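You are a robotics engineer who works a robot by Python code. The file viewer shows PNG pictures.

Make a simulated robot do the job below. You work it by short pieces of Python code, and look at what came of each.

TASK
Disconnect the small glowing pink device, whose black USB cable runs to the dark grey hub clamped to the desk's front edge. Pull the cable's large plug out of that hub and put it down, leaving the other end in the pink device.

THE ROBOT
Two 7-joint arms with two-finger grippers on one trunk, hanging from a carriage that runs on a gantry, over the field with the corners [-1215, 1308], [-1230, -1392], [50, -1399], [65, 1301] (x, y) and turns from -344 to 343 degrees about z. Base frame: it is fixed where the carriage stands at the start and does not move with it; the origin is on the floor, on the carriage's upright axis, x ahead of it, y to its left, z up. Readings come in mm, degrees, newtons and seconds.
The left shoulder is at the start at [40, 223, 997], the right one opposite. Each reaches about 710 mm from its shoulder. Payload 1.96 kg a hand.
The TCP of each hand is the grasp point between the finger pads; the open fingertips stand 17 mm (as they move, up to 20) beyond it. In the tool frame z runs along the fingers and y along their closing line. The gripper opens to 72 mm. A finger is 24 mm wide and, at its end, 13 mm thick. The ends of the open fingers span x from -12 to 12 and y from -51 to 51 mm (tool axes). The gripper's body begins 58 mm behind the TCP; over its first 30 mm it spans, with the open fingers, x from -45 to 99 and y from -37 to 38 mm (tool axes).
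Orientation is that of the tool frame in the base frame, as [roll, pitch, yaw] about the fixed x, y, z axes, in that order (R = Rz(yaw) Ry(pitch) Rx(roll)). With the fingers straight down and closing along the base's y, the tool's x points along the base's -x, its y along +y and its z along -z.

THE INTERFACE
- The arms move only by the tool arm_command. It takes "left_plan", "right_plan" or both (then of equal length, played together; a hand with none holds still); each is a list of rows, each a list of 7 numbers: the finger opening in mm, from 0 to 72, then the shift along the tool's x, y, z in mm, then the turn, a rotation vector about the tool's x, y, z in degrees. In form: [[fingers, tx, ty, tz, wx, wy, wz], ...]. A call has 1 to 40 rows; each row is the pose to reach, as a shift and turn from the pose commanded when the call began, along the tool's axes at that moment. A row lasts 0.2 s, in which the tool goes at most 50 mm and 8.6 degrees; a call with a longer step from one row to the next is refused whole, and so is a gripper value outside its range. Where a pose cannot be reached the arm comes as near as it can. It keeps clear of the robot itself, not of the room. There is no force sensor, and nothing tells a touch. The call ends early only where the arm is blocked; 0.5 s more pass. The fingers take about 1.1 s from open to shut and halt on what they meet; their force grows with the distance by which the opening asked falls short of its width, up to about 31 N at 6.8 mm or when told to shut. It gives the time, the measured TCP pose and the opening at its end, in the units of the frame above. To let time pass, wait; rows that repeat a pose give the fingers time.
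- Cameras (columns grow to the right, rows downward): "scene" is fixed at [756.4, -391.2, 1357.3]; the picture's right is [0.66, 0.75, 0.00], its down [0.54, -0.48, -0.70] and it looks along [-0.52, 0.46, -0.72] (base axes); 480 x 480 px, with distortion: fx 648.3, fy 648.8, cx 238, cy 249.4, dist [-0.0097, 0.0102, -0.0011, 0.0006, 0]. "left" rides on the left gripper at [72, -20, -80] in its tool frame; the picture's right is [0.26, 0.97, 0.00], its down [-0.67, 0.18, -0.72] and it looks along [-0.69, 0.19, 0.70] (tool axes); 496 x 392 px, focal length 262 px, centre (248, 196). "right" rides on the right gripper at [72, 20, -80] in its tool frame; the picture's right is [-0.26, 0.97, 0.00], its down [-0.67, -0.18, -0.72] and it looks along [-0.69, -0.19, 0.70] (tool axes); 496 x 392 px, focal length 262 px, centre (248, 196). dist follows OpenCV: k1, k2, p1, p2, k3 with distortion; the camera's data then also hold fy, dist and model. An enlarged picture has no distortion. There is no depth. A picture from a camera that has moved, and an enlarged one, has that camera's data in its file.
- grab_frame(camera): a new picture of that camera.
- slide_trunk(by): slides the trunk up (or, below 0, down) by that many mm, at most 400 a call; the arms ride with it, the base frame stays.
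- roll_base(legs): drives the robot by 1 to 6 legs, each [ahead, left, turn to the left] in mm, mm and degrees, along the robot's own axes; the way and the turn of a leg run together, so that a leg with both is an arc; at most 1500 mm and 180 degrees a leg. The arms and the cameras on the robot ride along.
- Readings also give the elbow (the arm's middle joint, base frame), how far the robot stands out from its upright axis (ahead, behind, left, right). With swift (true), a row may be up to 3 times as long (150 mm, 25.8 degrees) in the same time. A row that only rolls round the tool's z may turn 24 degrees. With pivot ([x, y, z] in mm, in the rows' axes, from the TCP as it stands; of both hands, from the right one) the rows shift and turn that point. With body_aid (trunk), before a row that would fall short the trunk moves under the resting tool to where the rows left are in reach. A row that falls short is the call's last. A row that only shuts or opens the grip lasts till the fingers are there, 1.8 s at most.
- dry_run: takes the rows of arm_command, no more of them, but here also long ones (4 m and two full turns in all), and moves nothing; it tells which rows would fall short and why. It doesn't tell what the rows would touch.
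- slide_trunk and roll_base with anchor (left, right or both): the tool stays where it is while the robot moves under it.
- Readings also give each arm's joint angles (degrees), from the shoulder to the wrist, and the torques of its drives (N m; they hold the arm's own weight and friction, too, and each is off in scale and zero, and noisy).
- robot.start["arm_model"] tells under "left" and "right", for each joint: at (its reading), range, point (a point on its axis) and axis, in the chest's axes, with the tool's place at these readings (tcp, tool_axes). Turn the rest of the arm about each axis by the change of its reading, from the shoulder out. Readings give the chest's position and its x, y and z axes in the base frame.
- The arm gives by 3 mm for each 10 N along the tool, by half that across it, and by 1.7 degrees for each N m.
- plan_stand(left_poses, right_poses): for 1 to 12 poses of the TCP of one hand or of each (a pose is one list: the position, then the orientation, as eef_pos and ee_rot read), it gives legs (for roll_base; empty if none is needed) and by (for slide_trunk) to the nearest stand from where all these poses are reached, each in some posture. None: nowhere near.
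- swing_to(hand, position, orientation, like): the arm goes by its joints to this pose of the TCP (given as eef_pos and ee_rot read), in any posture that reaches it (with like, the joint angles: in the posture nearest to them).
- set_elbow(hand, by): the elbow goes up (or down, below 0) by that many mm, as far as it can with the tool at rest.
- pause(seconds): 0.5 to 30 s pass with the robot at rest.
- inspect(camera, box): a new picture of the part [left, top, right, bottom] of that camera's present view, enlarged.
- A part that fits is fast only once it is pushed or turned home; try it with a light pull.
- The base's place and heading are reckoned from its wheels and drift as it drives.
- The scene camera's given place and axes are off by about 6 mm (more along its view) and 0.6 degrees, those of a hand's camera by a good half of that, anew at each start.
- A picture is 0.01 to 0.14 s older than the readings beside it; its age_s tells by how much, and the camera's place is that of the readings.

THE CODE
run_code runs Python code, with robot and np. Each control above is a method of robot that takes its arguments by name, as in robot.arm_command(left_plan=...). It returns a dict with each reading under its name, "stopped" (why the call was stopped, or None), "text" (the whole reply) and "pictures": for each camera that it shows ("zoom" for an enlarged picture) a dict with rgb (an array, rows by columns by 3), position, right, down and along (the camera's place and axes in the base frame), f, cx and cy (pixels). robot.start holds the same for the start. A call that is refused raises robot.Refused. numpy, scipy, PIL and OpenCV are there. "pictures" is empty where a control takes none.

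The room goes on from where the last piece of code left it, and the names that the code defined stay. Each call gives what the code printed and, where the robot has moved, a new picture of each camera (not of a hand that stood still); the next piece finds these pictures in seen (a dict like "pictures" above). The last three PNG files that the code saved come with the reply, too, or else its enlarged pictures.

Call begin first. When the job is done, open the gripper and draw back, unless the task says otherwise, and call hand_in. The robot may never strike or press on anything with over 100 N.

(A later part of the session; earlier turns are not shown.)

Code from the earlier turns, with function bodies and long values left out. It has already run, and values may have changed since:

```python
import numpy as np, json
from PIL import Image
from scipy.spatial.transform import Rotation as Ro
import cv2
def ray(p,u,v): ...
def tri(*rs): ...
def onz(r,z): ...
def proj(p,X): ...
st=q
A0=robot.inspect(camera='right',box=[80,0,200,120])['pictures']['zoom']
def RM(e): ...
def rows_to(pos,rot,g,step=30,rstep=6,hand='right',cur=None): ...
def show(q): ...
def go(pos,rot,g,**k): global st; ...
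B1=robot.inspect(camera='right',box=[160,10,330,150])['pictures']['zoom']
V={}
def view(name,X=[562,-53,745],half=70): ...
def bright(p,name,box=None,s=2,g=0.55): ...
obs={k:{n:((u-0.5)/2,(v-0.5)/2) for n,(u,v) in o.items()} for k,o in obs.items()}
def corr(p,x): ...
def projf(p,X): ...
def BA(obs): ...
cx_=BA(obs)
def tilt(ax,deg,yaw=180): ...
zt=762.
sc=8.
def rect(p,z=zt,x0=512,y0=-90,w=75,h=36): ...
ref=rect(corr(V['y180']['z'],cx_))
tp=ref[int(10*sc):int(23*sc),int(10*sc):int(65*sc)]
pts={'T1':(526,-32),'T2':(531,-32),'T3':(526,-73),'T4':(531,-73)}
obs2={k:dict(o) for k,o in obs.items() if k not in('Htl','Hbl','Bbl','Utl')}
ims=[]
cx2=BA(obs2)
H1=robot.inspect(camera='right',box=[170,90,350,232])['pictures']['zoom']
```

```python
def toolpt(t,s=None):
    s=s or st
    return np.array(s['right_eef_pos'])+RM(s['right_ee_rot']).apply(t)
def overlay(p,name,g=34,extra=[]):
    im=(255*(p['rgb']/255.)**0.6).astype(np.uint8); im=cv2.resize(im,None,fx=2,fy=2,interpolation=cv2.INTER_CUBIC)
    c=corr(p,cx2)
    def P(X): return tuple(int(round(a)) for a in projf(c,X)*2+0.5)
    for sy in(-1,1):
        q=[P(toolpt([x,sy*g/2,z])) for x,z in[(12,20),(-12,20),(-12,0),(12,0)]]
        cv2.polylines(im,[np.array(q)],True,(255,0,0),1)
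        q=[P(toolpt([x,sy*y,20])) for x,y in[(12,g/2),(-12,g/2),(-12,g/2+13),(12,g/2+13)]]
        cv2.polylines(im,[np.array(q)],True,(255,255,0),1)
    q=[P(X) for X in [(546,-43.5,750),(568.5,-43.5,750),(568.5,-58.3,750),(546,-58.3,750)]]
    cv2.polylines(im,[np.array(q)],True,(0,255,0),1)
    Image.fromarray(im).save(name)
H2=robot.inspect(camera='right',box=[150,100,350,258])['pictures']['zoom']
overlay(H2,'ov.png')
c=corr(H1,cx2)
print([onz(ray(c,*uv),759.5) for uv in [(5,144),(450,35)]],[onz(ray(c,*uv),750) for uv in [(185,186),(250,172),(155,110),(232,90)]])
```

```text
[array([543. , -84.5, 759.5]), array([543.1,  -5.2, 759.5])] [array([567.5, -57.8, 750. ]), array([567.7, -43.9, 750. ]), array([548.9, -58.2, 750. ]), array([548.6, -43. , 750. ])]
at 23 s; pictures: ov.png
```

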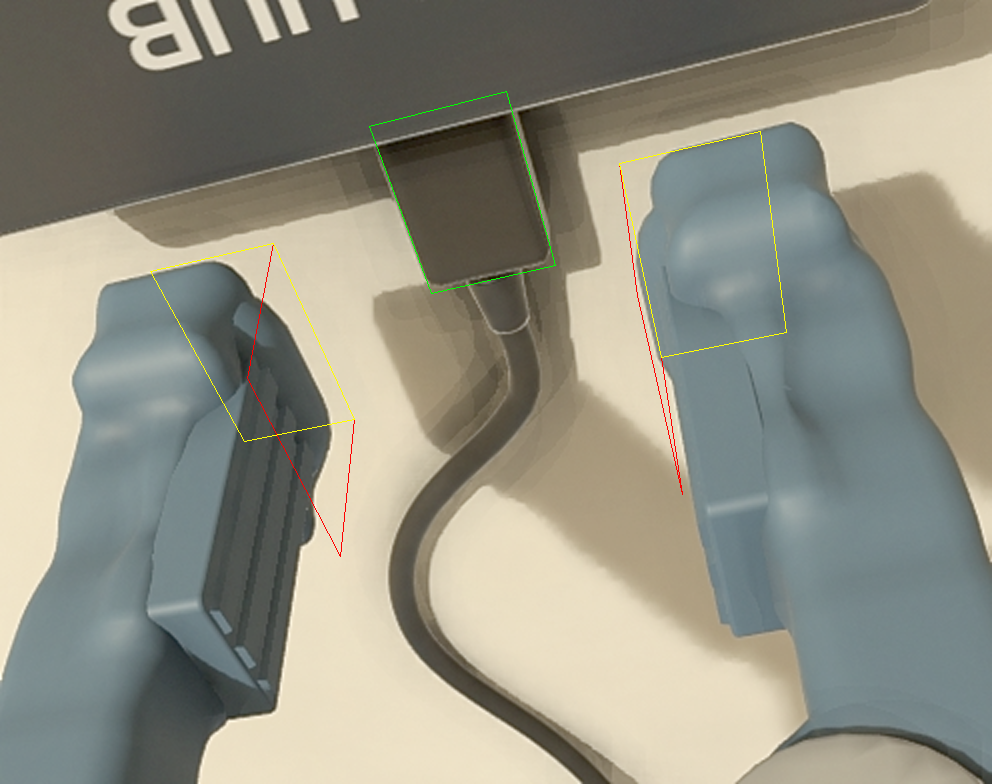

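```python
st=robot.arm_command(right_plan=[[15,0,0,0,0,0,0]]); show(st)
H3=robot.inspect(camera='right',box=[170,110,330,236])['pictures']['zoom']
overlay(H3,'ov.png',g=15)
```

```text
None {'time': 23.5, 'right_eef_pos': [558.6, -50.3, 786.8], 'right_ee_rot': [179.9, 0.2, 179.8], 'right_finger_gap': 14.9, 'right_joint angles': [137.6, 6.3, -27.4, 105.8, -16.5, -32.1, 14.3], 'right_joint torques': [10.9, -3.26, -2.7, -5.57, 0.06, -0.12, -0.05]}
at 24 s; pictures: scene, right, ov.png
```

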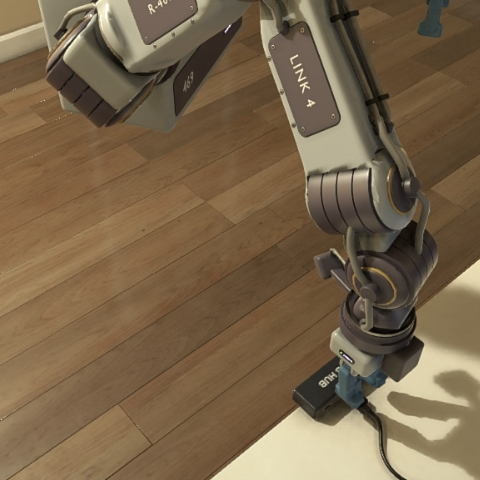

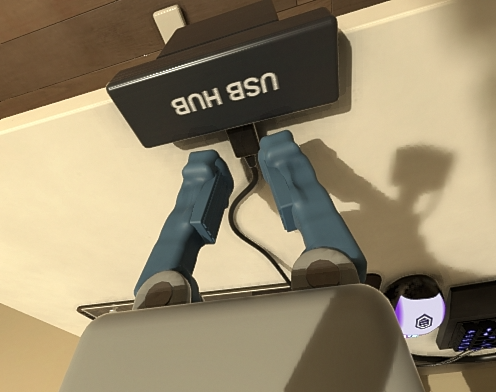

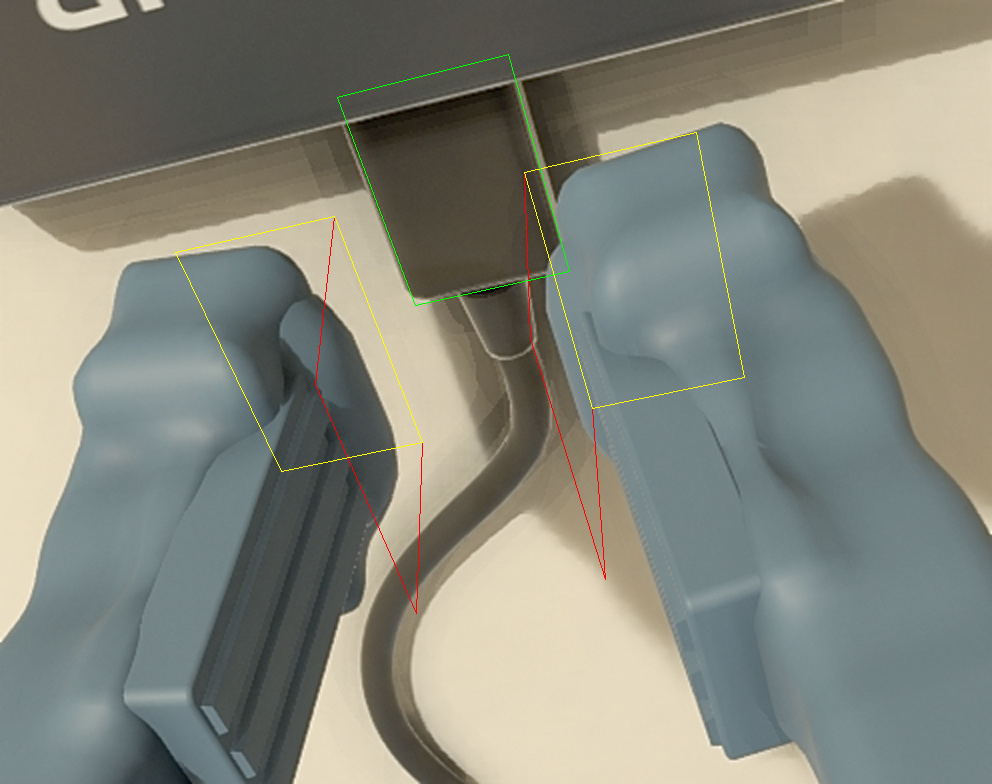

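```python
st=robot.arm_command(right_plan=[[30,0,0,0,0,0,0]])
go([558.8,-50.8,772],[180,0,180],30,step=5)
go([558.8,-50.8,764],[180,0,180],30,step=3)
H4=robot.inspect(camera='right',box=[160,100,340,242])['pictures']['zoom']
overlay(H4,'ov.png',g=30)
Hs=robot.inspect(camera='scene',box=[315,360,395,440])['pictures']['zoom']; bright(Hs,'sc.png',g=0.7)
```

```text
None {'time': 25.3, 'right_eef_pos': [558.5, -51.6, 773.0], 'right_ee_rot': [179.9, 0.3, 179.8], 'right_finger_gap': 29.9, 'right_joint angles': [135.1, 7.1, -26.8, 105.1, -16.2, -30.2, 14.2], 'right_joint torques': [10.78, -2.8, -2.35, -4.8, 0.1, -0.04, -0.03]}
None {'time': 26.6, 'right_eef_pos': [559.4, -50.4, 764.1], 'right_ee_rot': [-180.0, -0.7, -179.7], 'right_finger_gap': 29.9, 'right_joint angles': [133.3, 7.6, -26.3, 103.9, -16.2, -30.1, 14.1], 'right_joint torques': [11.52, -3.09, -2.03, -4.93, 0.1, -0.06, -0.04]}
at 27 s; pictures: scene, right, ov.png, sc.png
```

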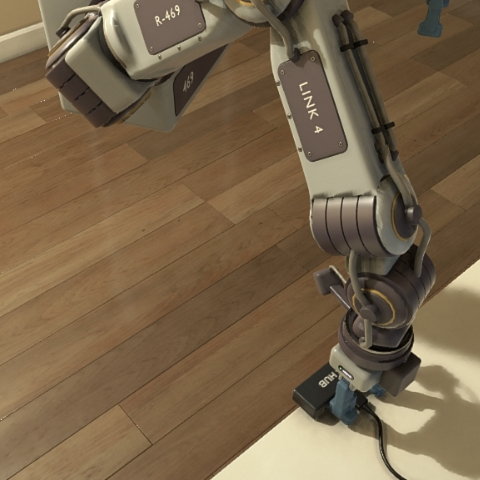

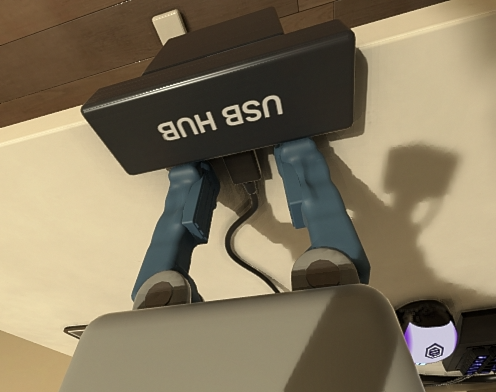

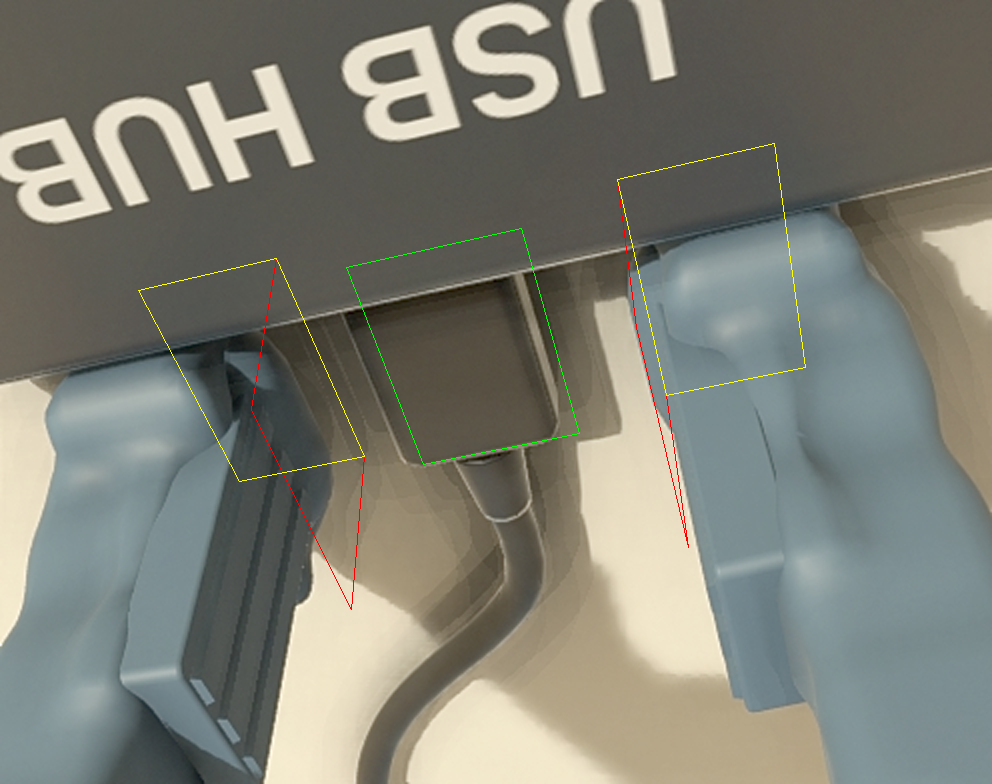

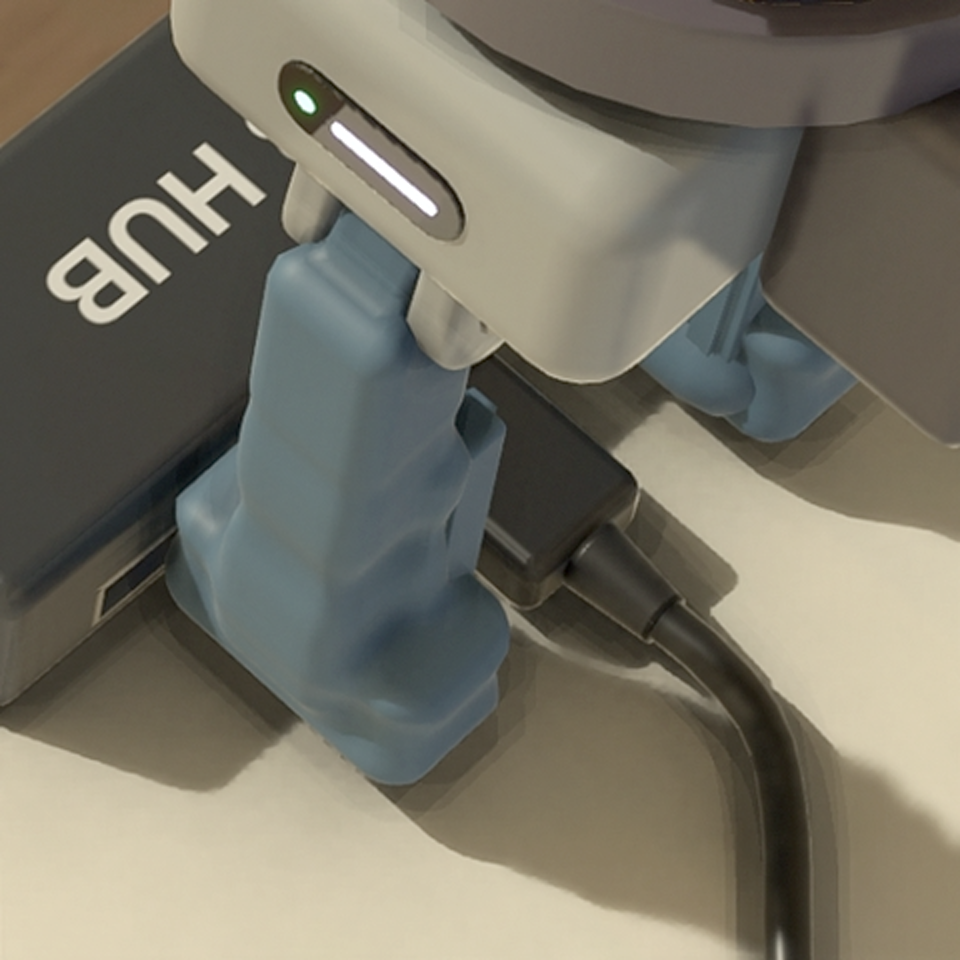

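```python
st=robot.arm_command(right_plan=[[30,0,-0.2,1.2,0,0,0],[30,0,-0.4,2.5,0,0,0]]); show(st)
st=robot.arm_command(right_plan=[[18,0,0,0,0,0,0]]); show(st)
st=robot.arm_command(right_plan=[[0,0,0,0,0,0,0],[0,0,0,0,0,0,0]]); show(st)
H5=robot.inspect(camera='right',box=[160,100,340,242])['pictures']['zoom']; bright(H5,'h.png')
Hs=robot.inspect(camera='scene',box=[315,360,395,440])['pictures']['zoom']; bright(Hs,'sc.png',g=0.7)
```

```text
None {'time': 27.2, 'right_eef_pos': [560.5, -50.2, 761.9], 'right_ee_rot': [-180.0, -0.6, -179.7], 'right_finger_gap': 29.9, 'right_joint angles': [132.9, 7.7, -26.2, 103.7, -16.2, -29.9, 14.2], 'right_joint torques': [10.73, -2.58, -3.05, -5.59, 0.0, -0.09, -0.11]}
None {'time': 27.7, 'right_eef_pos': [560.6, -50.3, 761.8], 'right_ee_rot': [-180.0, -0.6, -179.7], 'right_finger_gap': 18.1, 'right_joint angles': [132.9, 7.8, -26.2, 103.7, -16.2, -29.9, 14.1], 'right_joint torques': [11.24, -3.25, -2.51, -5.14, 0.05, -0.15, -0.05]}
None {'time': 28.7, 'right_eef_pos': [560.6, -50.2, 761.6], 'right_ee_rot': [-180.0, -0.6, -179.7], 'right_finger_gap': 15.4, 'right_joint angles': [132.8, 7.8, -26.2, 103.7, -16.2, -29.8, 14.1], 'right_joint torques': [11.26, -3.36, -2.75, -4.89, 0.03, -0.16, -0.11]}
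at 29 s; pictures: scene, right, h.png, sc.png
```

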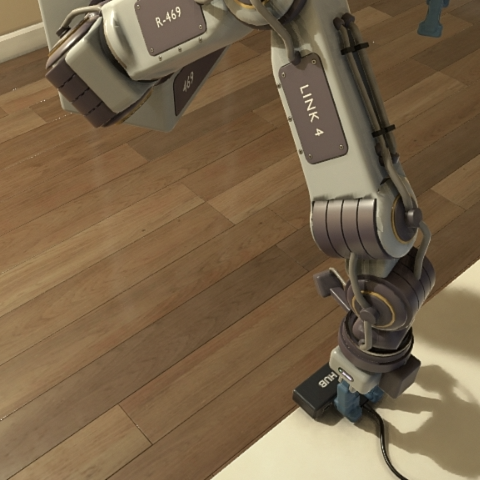

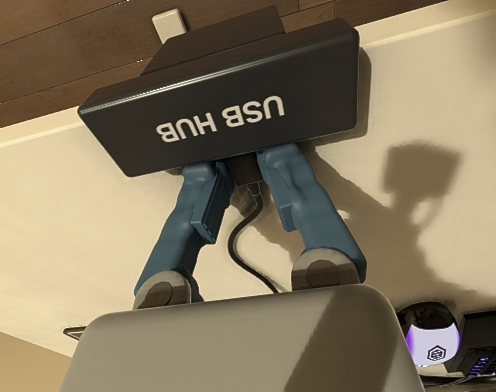

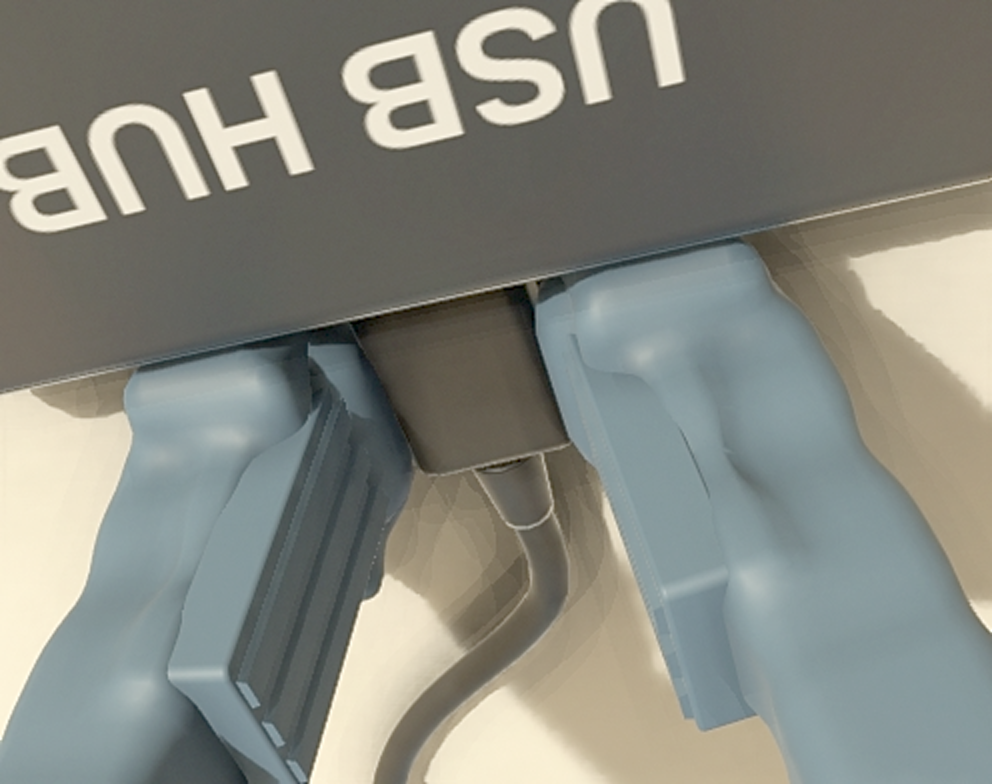

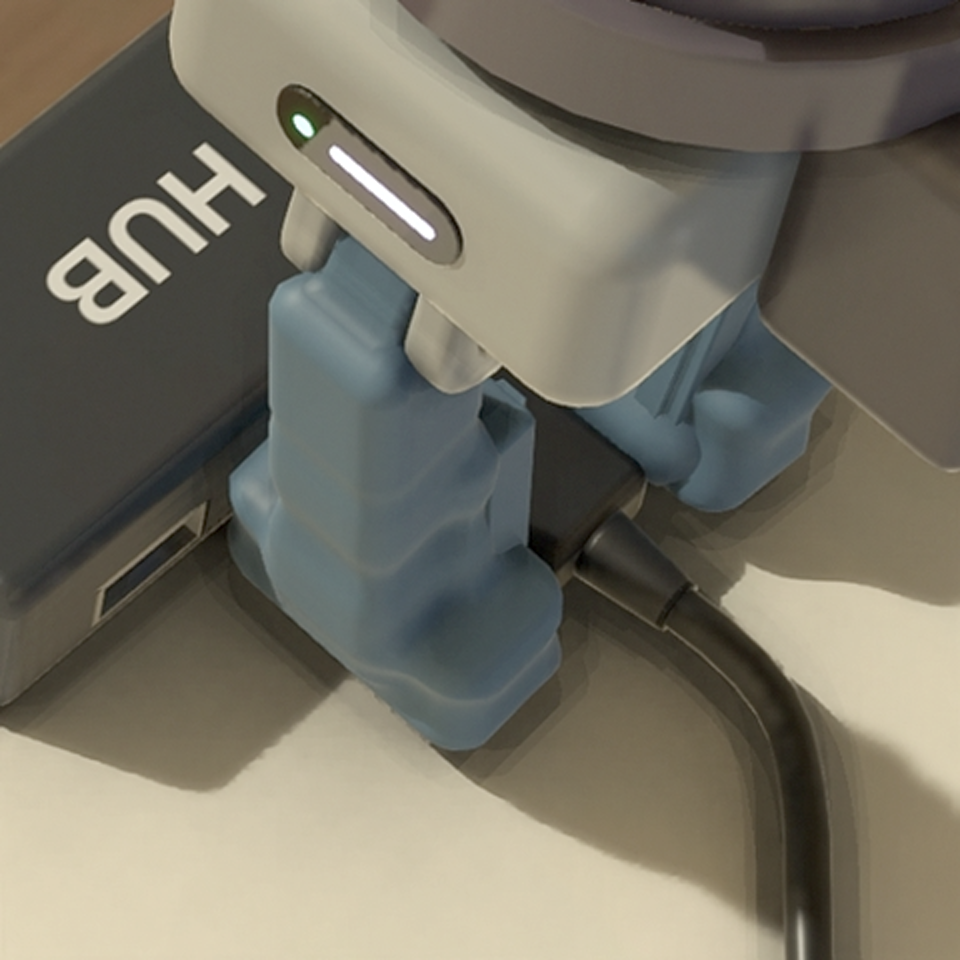

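```python
def rel(d,g,n):
    global st
    t=RM(st['right_ee_rot']).inv().apply(np.array(d,float))
    st=robot.arm_command(right_plan=[[float(g)]+[float(x) for x in t*i/n]+[0,0,0] for i in range(1,n+1)]); show(st)
def look(hb=[160,100,340,242],sb=[320,365,410,455]):
    global Hh,Hs
    Hh=robot.inspect(camera='right',box=hb)['pictures']['zoom']; bright(Hh,'h.png')
    Hs=robot.inspect(camera='scene',box=sb)['pictures']['zoom']; bright(Hs,'sc.png',g=0.7)
rel([10,-0.6,0],0,8)
look()
```

```text
None {'time': 30.7, 'right_eef_pos': [564.0, -49.9, 761.9], 'right_ee_rot': [180.0, -1.4, -179.7], 'right_finger_gap': 15.4, 'right_joint angles': [132.0, 8.6, -26.1, 101.2, -16.4, -32.0, 14.3], 'right_joint torques': [13.13, -2.95, -4.03, -11.34, 0.92, 2.45, -0.07]}
at 31 s; pictures: scene, right, h.png, sc.png
```

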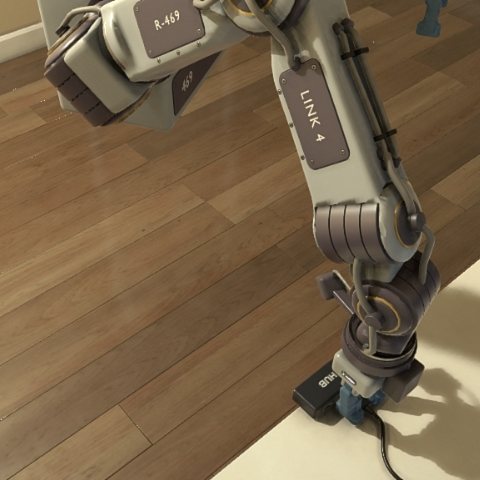

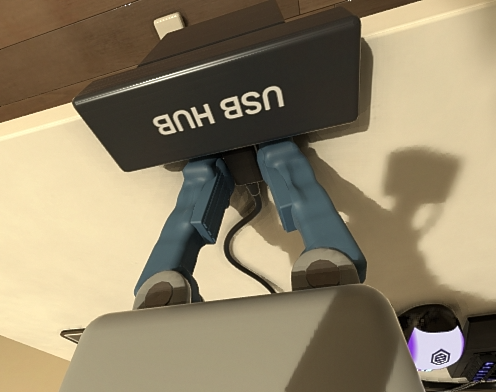

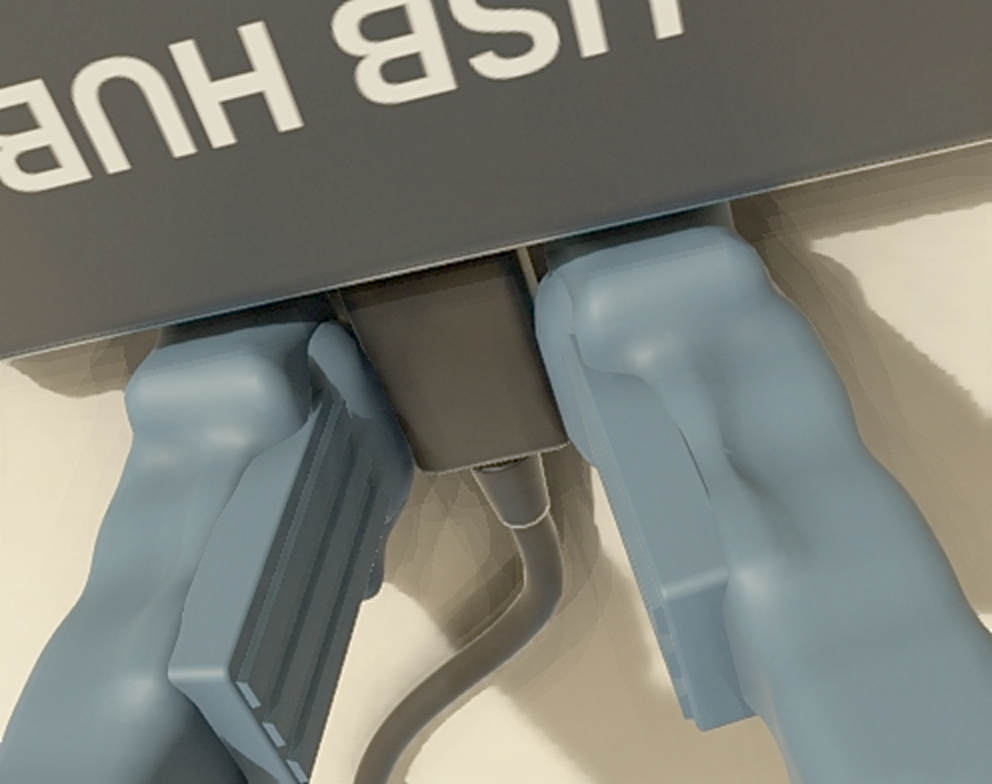

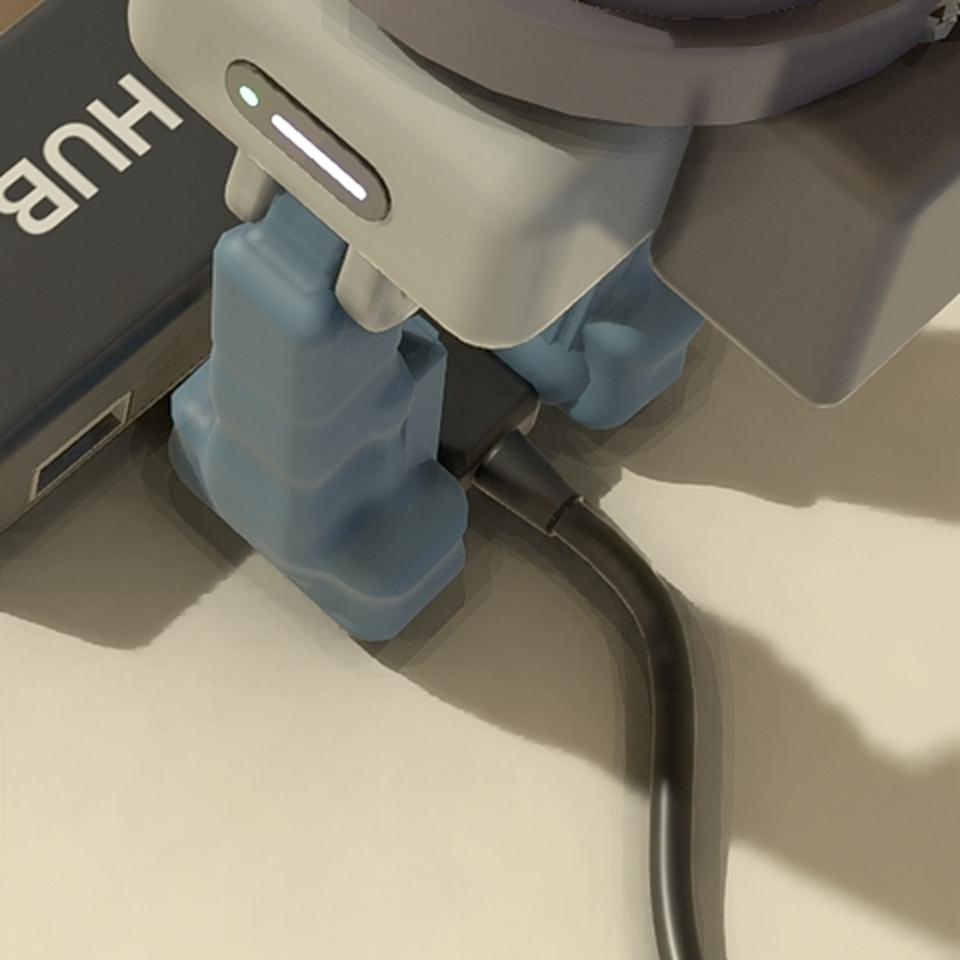

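```python
rel([8,0,0],0,8)
look()
```

```text
None {'time': 32.7, 'right_eef_pos': [578.7, -51.1, 761.9], 'right_ee_rot': [180.0, -0.7, -179.8], 'right_finger_gap': 15.4, 'right_joint angles': [130.9, 9.3, -26.0, 98.5, -16.3, -32.7, 14.4], 'right_joint torques': [11.26, -3.12, -2.85, -5.73, 0.03, -0.2, -0.07]}
at 33 s; pictures: scene, right, h.png, sc.png
```

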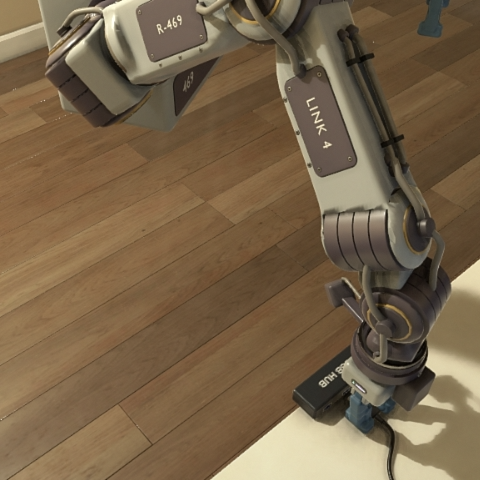

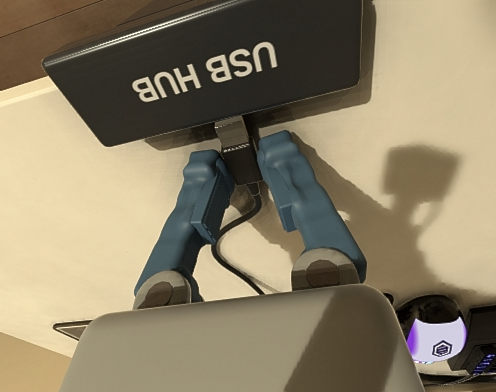

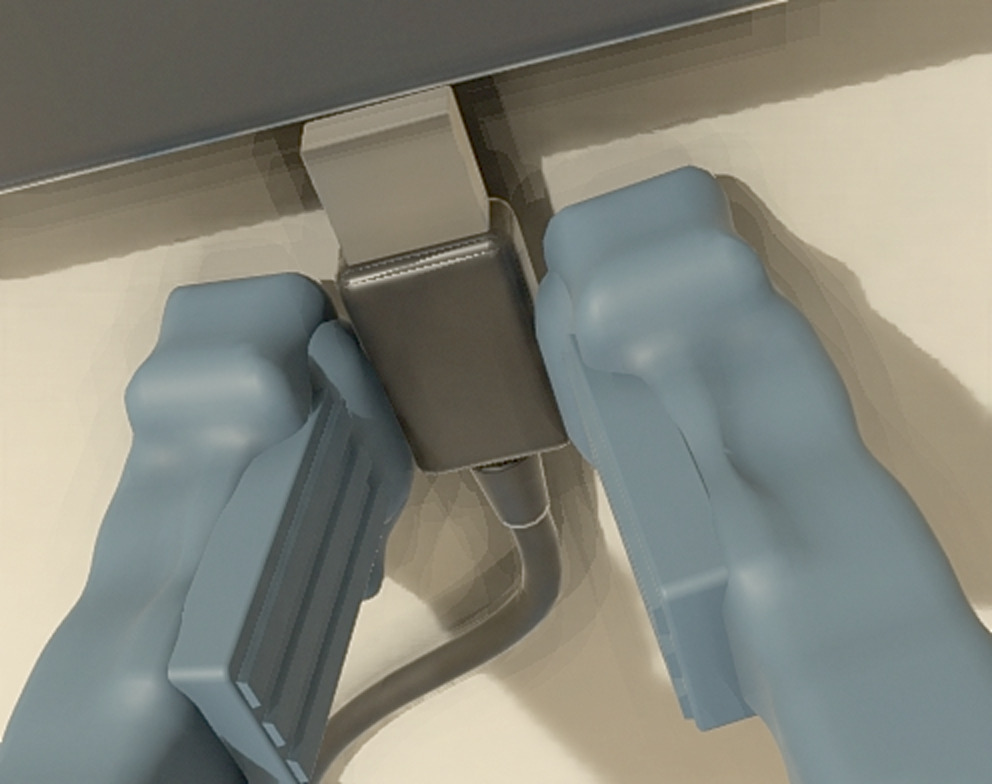

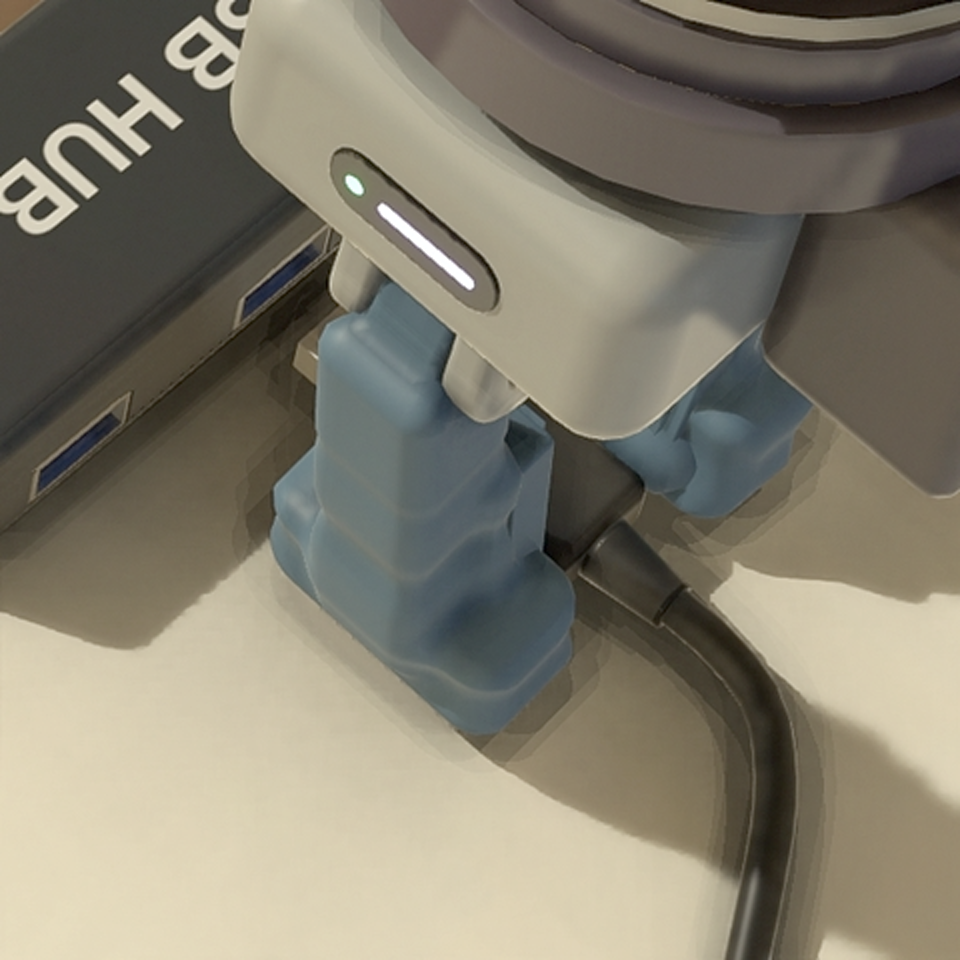

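```python
rel([8,0,2],0,3)
rel([18,-16,0],0,8)
look(hb=[150,60,370,290],sb=[330,370,440,480])
```

```text
None {'time': 33.8, 'right_eef_pos': [586.2, -50.2, 763.4], 'right_ee_rot': [180.0, -0.7, -179.8], 'right_finger_gap': 17.5, 'right_joint angles': [130.2, 9.9, -25.8, 95.9, -16.3, -34.4, 14.7], 'right_joint torques': [11.67, -2.59, -2.57, -6.1, 0.06, -0.17, -0.06]}
None {'time': 36.0, 'right_eef_pos': [605.2, -66.1, 764.4], 'right_ee_rot': [180.0, -0.6, -179.8], 'right_finger_gap': 0.0, 'right_joint angles': [128.3, 13.1, -27.1, 90.4, -17.0, -37.3, 13.1], 'right_joint torques': [11.48, -3.26, -2.89, -6.1, 0.02, -0.07, -0.07]}
at 36 s; pictures: scene, right, h.png, sc.png
```

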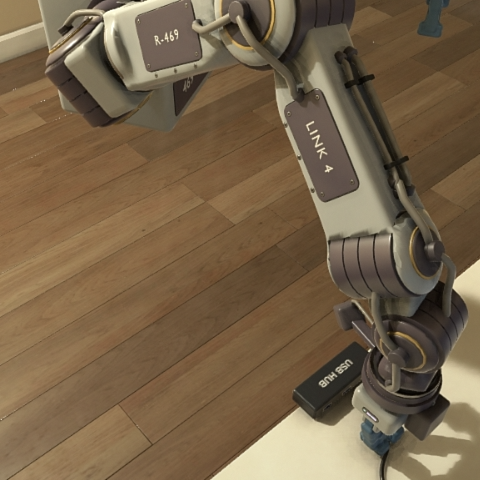

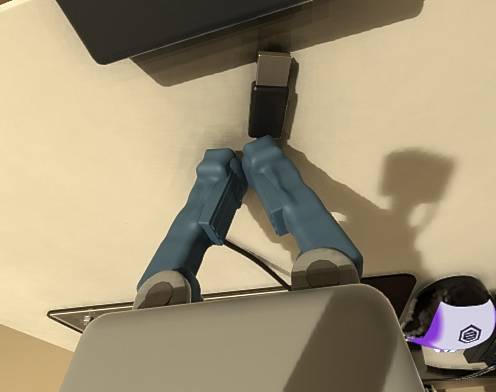

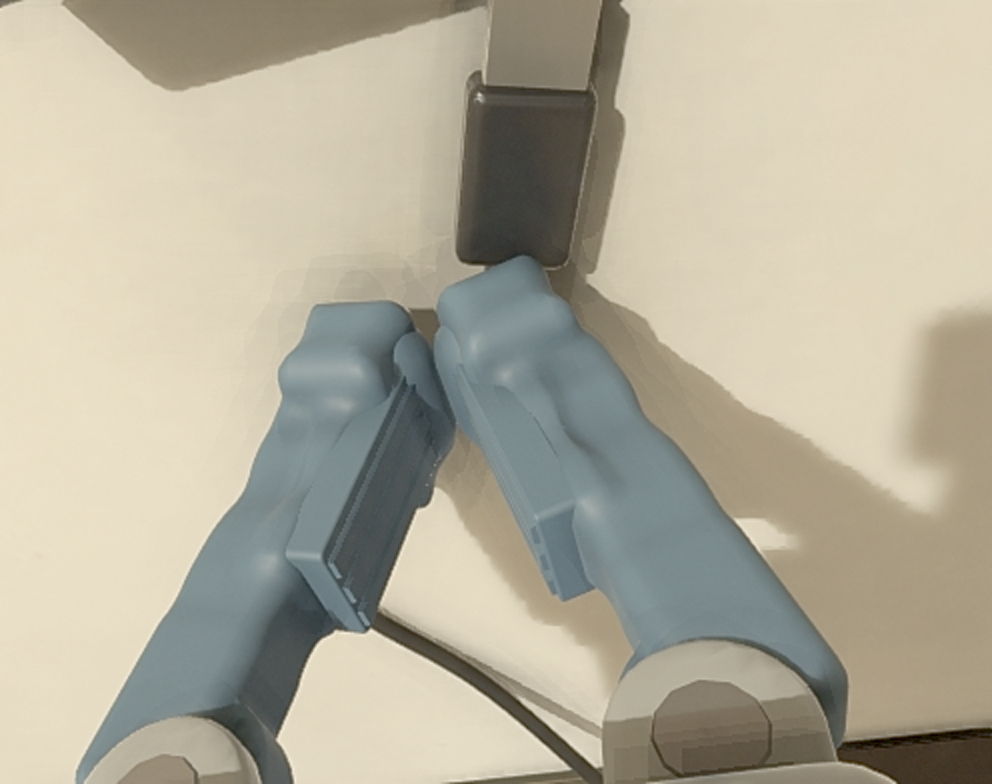

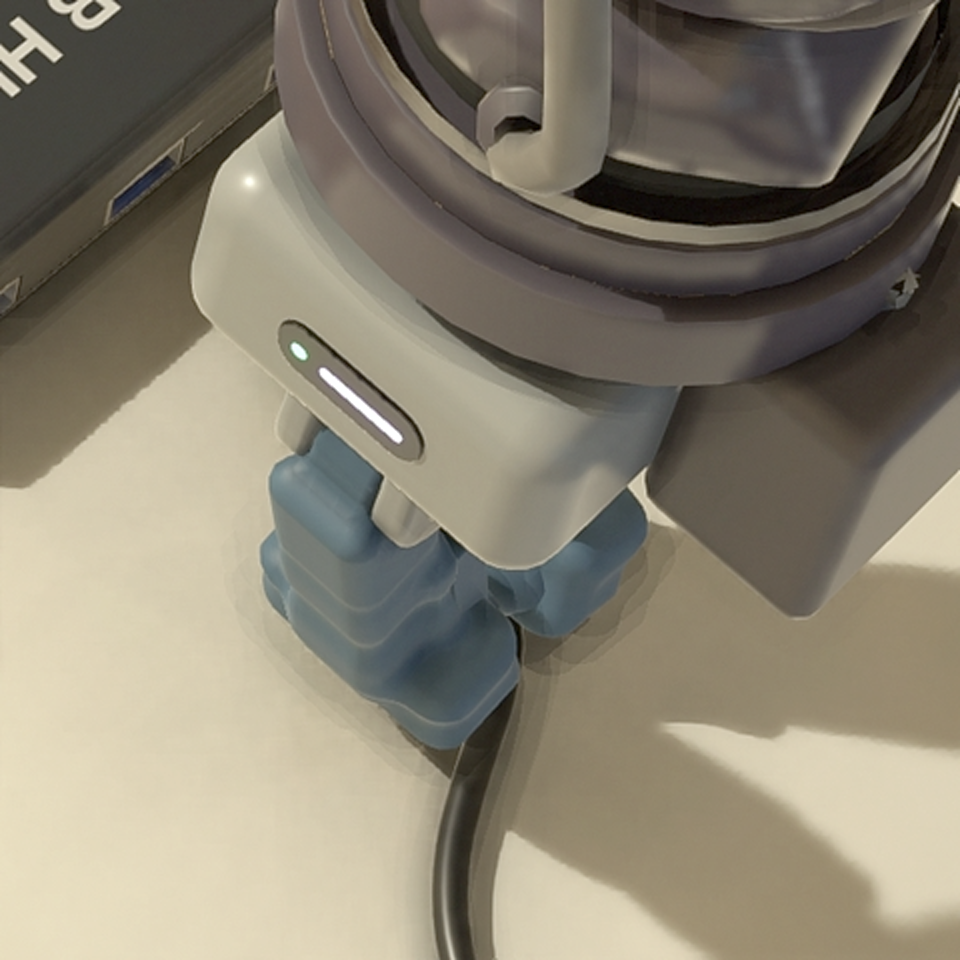

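```python
rel([0,0,4],6,2)
rel([0,0,26],30,4)
go([565,-50,810],[180,0,180],50,step=15)
look(hb=[170,60,340,200],sb=[320,365,420,465])
```

```text
None {'time': 37.2, 'right_eef_pos': [602.7, -67.1, 769.1], 'right_ee_rot': [180.0, -0.6, -179.8], 'right_finger_gap': 6.0, 'right_joint angles': [129.2, 12.8, -27.3, 90.9, -17.0, -37.7, 13.1], 'right_joint torques': [11.92, -4.04, -2.66, -5.86, 0.02, -0.12, -0.1]}
None {'time': 38.5, 'right_eef_pos': [604.2, -67.2, 793.3], 'right_ee_rot': [180.0, -0.6, -179.8], 'right_finger_gap': 30.0, 'right_joint angles': [133.0, 11.9, -28.3, 91.7, -17.1, -40.8, 13.1], 'right_joint torques': [12.3, -3.71, -2.71, -6.15, 0.03, -0.22, -0.11]}
None {'time': 39.8, 'right_eef_pos': [564.6, -48.7, 810.9], 'right_ee_rot': [179.9, 0.0, 179.8], 'right_finger_gap': 50.0, 'right_joint angles': [140.4, 6.0, -27.7, 104.1, -16.3, -36.7, 14.6], 'right_joint torques': [10.63, -3.38, -2.36, -6.08, 0.03, -0.2, -0.09]}
at 40 s; pictures: scene, right, h.png, sc.png
```

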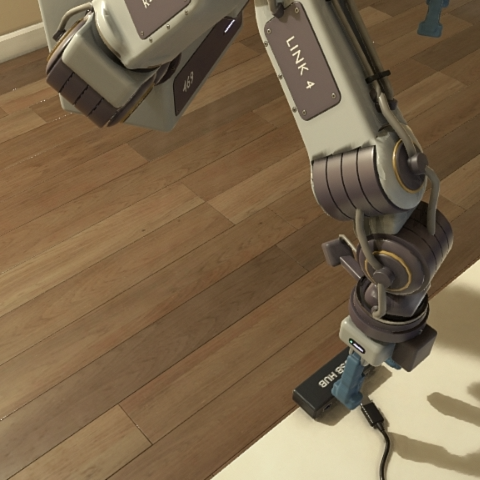

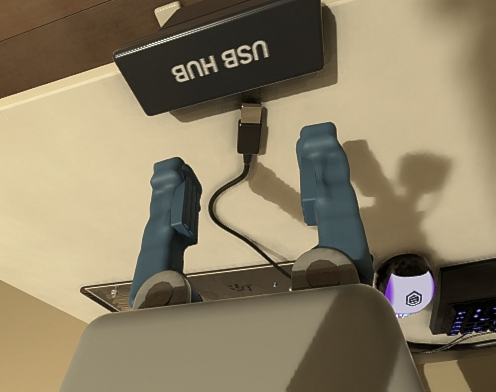

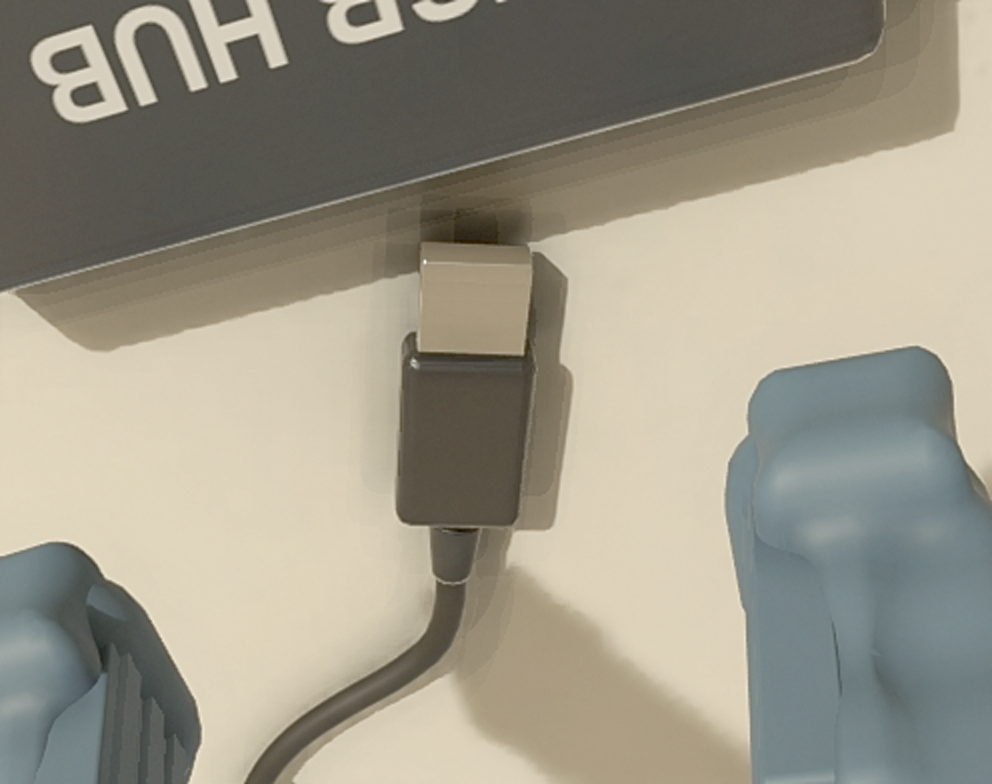

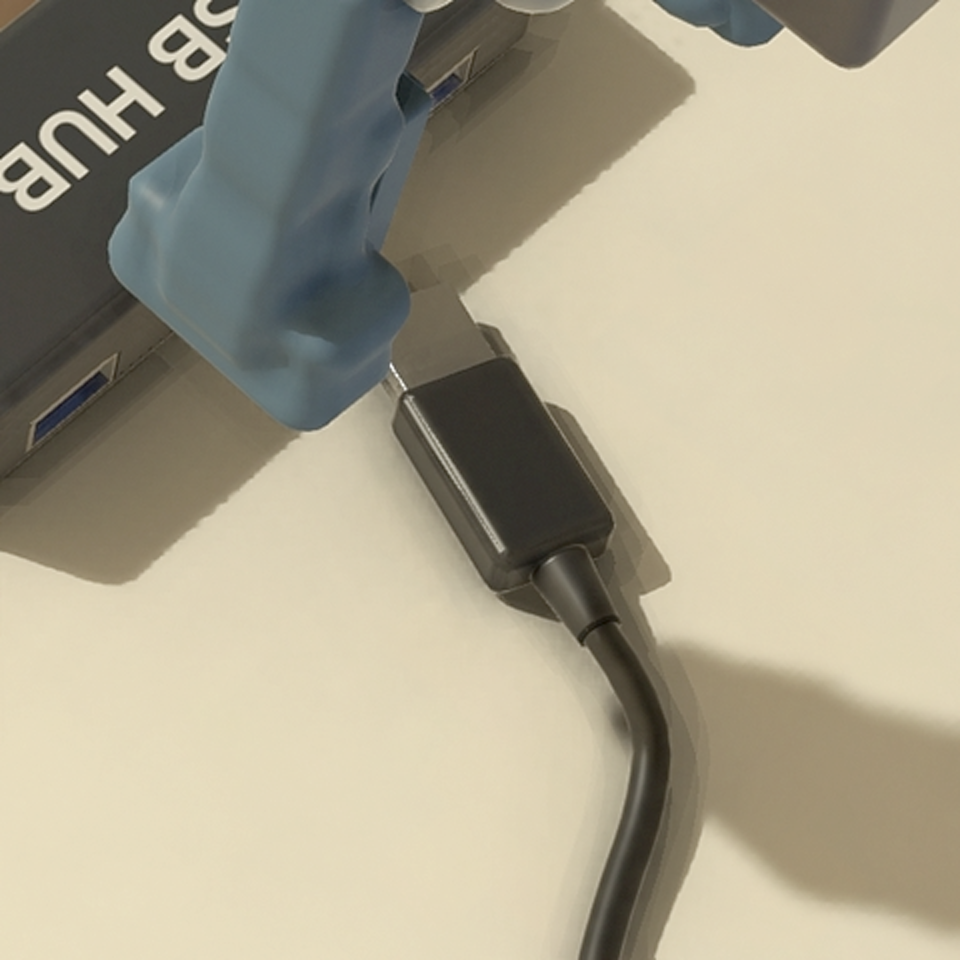

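```python
c=corr(Hh,cx2)
for z in (748,750):
    P=[onz(ray(c,u/2,v/2),z) for u,v in [(405,368),(530,368),(398,522),(517,525)]]
    print(z,P, np.linalg.norm(P[0]-P[1]),np.linalg.norm(P[2]-P[3]))
    a=(P[0]+P[1])/2;b=(P[2]+P[3])/2;print((a+b)/2,np.degrees(np.arctan2(*(b-a)[[1,0]])),np.linalg.norm(b-a))
print('tip',[onz(ray(c,u/2,v/2),746.3) for u,v in [(422,262),(530,264)]])
print('shadow',onz(ray(c,553/2,528/2),740))
go([590,-30,880],tilt([0,1,0],-25),72,step=20)
f=robot.grab_frame(camera='right')['pictures']['right']
u,v=proj(corr(f,cx2),[865,-15,750]);print(u,v)
D=robot.inspect(camera='right',box=[int(u-50),int(v-50),int(u+50),int(v+30)])['pictures']['zoom']
```

```text
748 [array([567.4, -55.2, 748. ]), array([571. , -41.6, 748. ]), array([587.4, -61.9, 748. ]), array([591.6, -47.9, 748. ])] 14.068404316055187 14.616429112474783
[579.35 -51.65 748.  ] -17.75491215747929 21.315252754776285
750 [array([566.3, -54.8, 750. ]), array([569.9, -41.4, 750. ]), array([586. , -61.4, 750. ]), array([590.1, -47.7, 750. ])] 13.875157656761964 14.300349646075095
[578.075 -51.325 750.   ] -17.916449135631307 20.96675940626023
tip [array([556.7, -50.1, 746.3]), array([559.9, -39. , 746.3])]
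shadow [598.9 -44.6 740. ]
None {'time': 41.4, 'right_eef_pos': [587.6, -31.0, 881.0], 'right_ee_rot': [-179.9, 25.0, -179.7], 'right_finger_gap': 72.0, 'right_joint angles': [153.0, -6.5, -29.0, 116.6, -14.1, -15.7, 16.7], 'right_joint torques': [9.73, -2.71, -3.41, -6.26, 0.38, 0.39, -0.02]}
288.9 169.9
at 41 s; pictures: scene, right, 086_zoom.png
```

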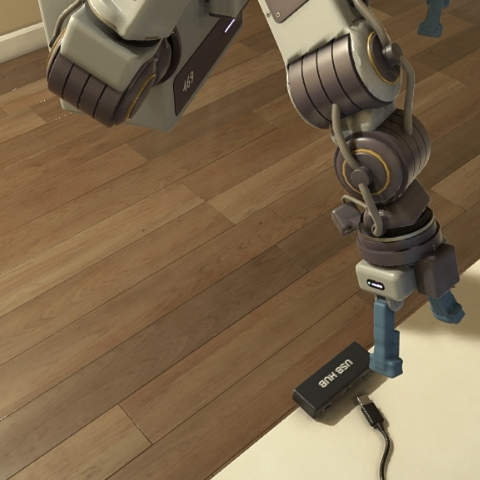

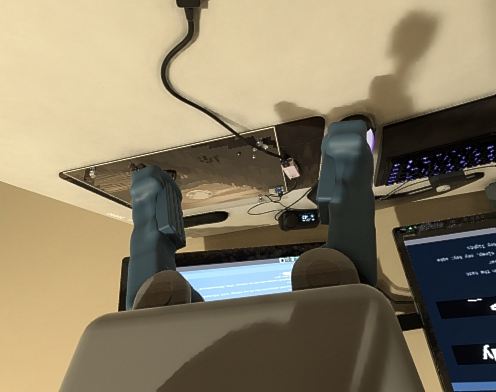

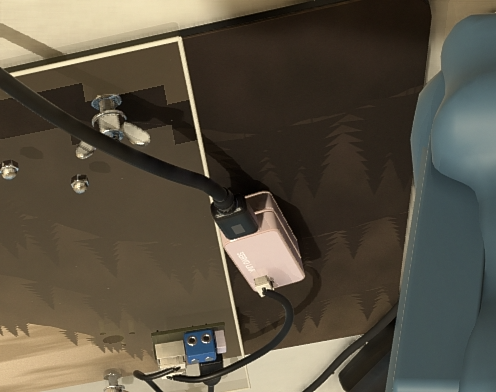

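```python
go([579.5,-51.7,800],[180,0,162.2],32,step=20)
go([579.5,-51.7,775],[180,0,162.2],32,step=8)
go([579.5,-51.7,764],[180,0,162.2],32,step=4)
look(sb=[335,370,425,460]); overlay(Hh,'h.png',g=32)
c=corr(Hh,cx2)
```

```text
None {'time': 43.2, 'right_eef_pos': [581.3, -52.2, 799.3], 'right_ee_rot': [179.9, -0.1, 162.3], 'right_finger_gap': 32.1, 'right_joint angles': [137.3, 9.2, -25.9, 99.3, -13.9, -37.6, 31.2], 'right_joint torques': [11.03, -3.47, -1.91, -6.14, -0.05, -0.16, 0.03]}
None {'time': 44.4, 'right_eef_pos': [579.0, -50.7, 774.9], 'right_ee_rot': [-179.7, 0.3, 162.3], 'right_finger_gap': 32.1, 'right_joint angles': [133.7, 9.8, -24.9, 99.2, -13.4, -33.8, 31.2], 'right_joint torques': [11.16, -3.15, -1.9, -5.22, 0.12, -0.04, -0.1]}
None {'time': 45.4, 'right_eef_pos': [580.4, -50.3, 764.2], 'right_ee_rot': [-179.8, -0.2, 162.1], 'right_finger_gap': 32.1, 'right_joint angles': [131.8, 10.6, -24.3, 98.2, -13.5, -33.1, 31.2], 'right_joint torques': [11.3, -3.28, -2.14, -5.63, 0.1, -0.06, -0.06]}
at 45 s; pictures: scene, right, sc.png, h.png
```

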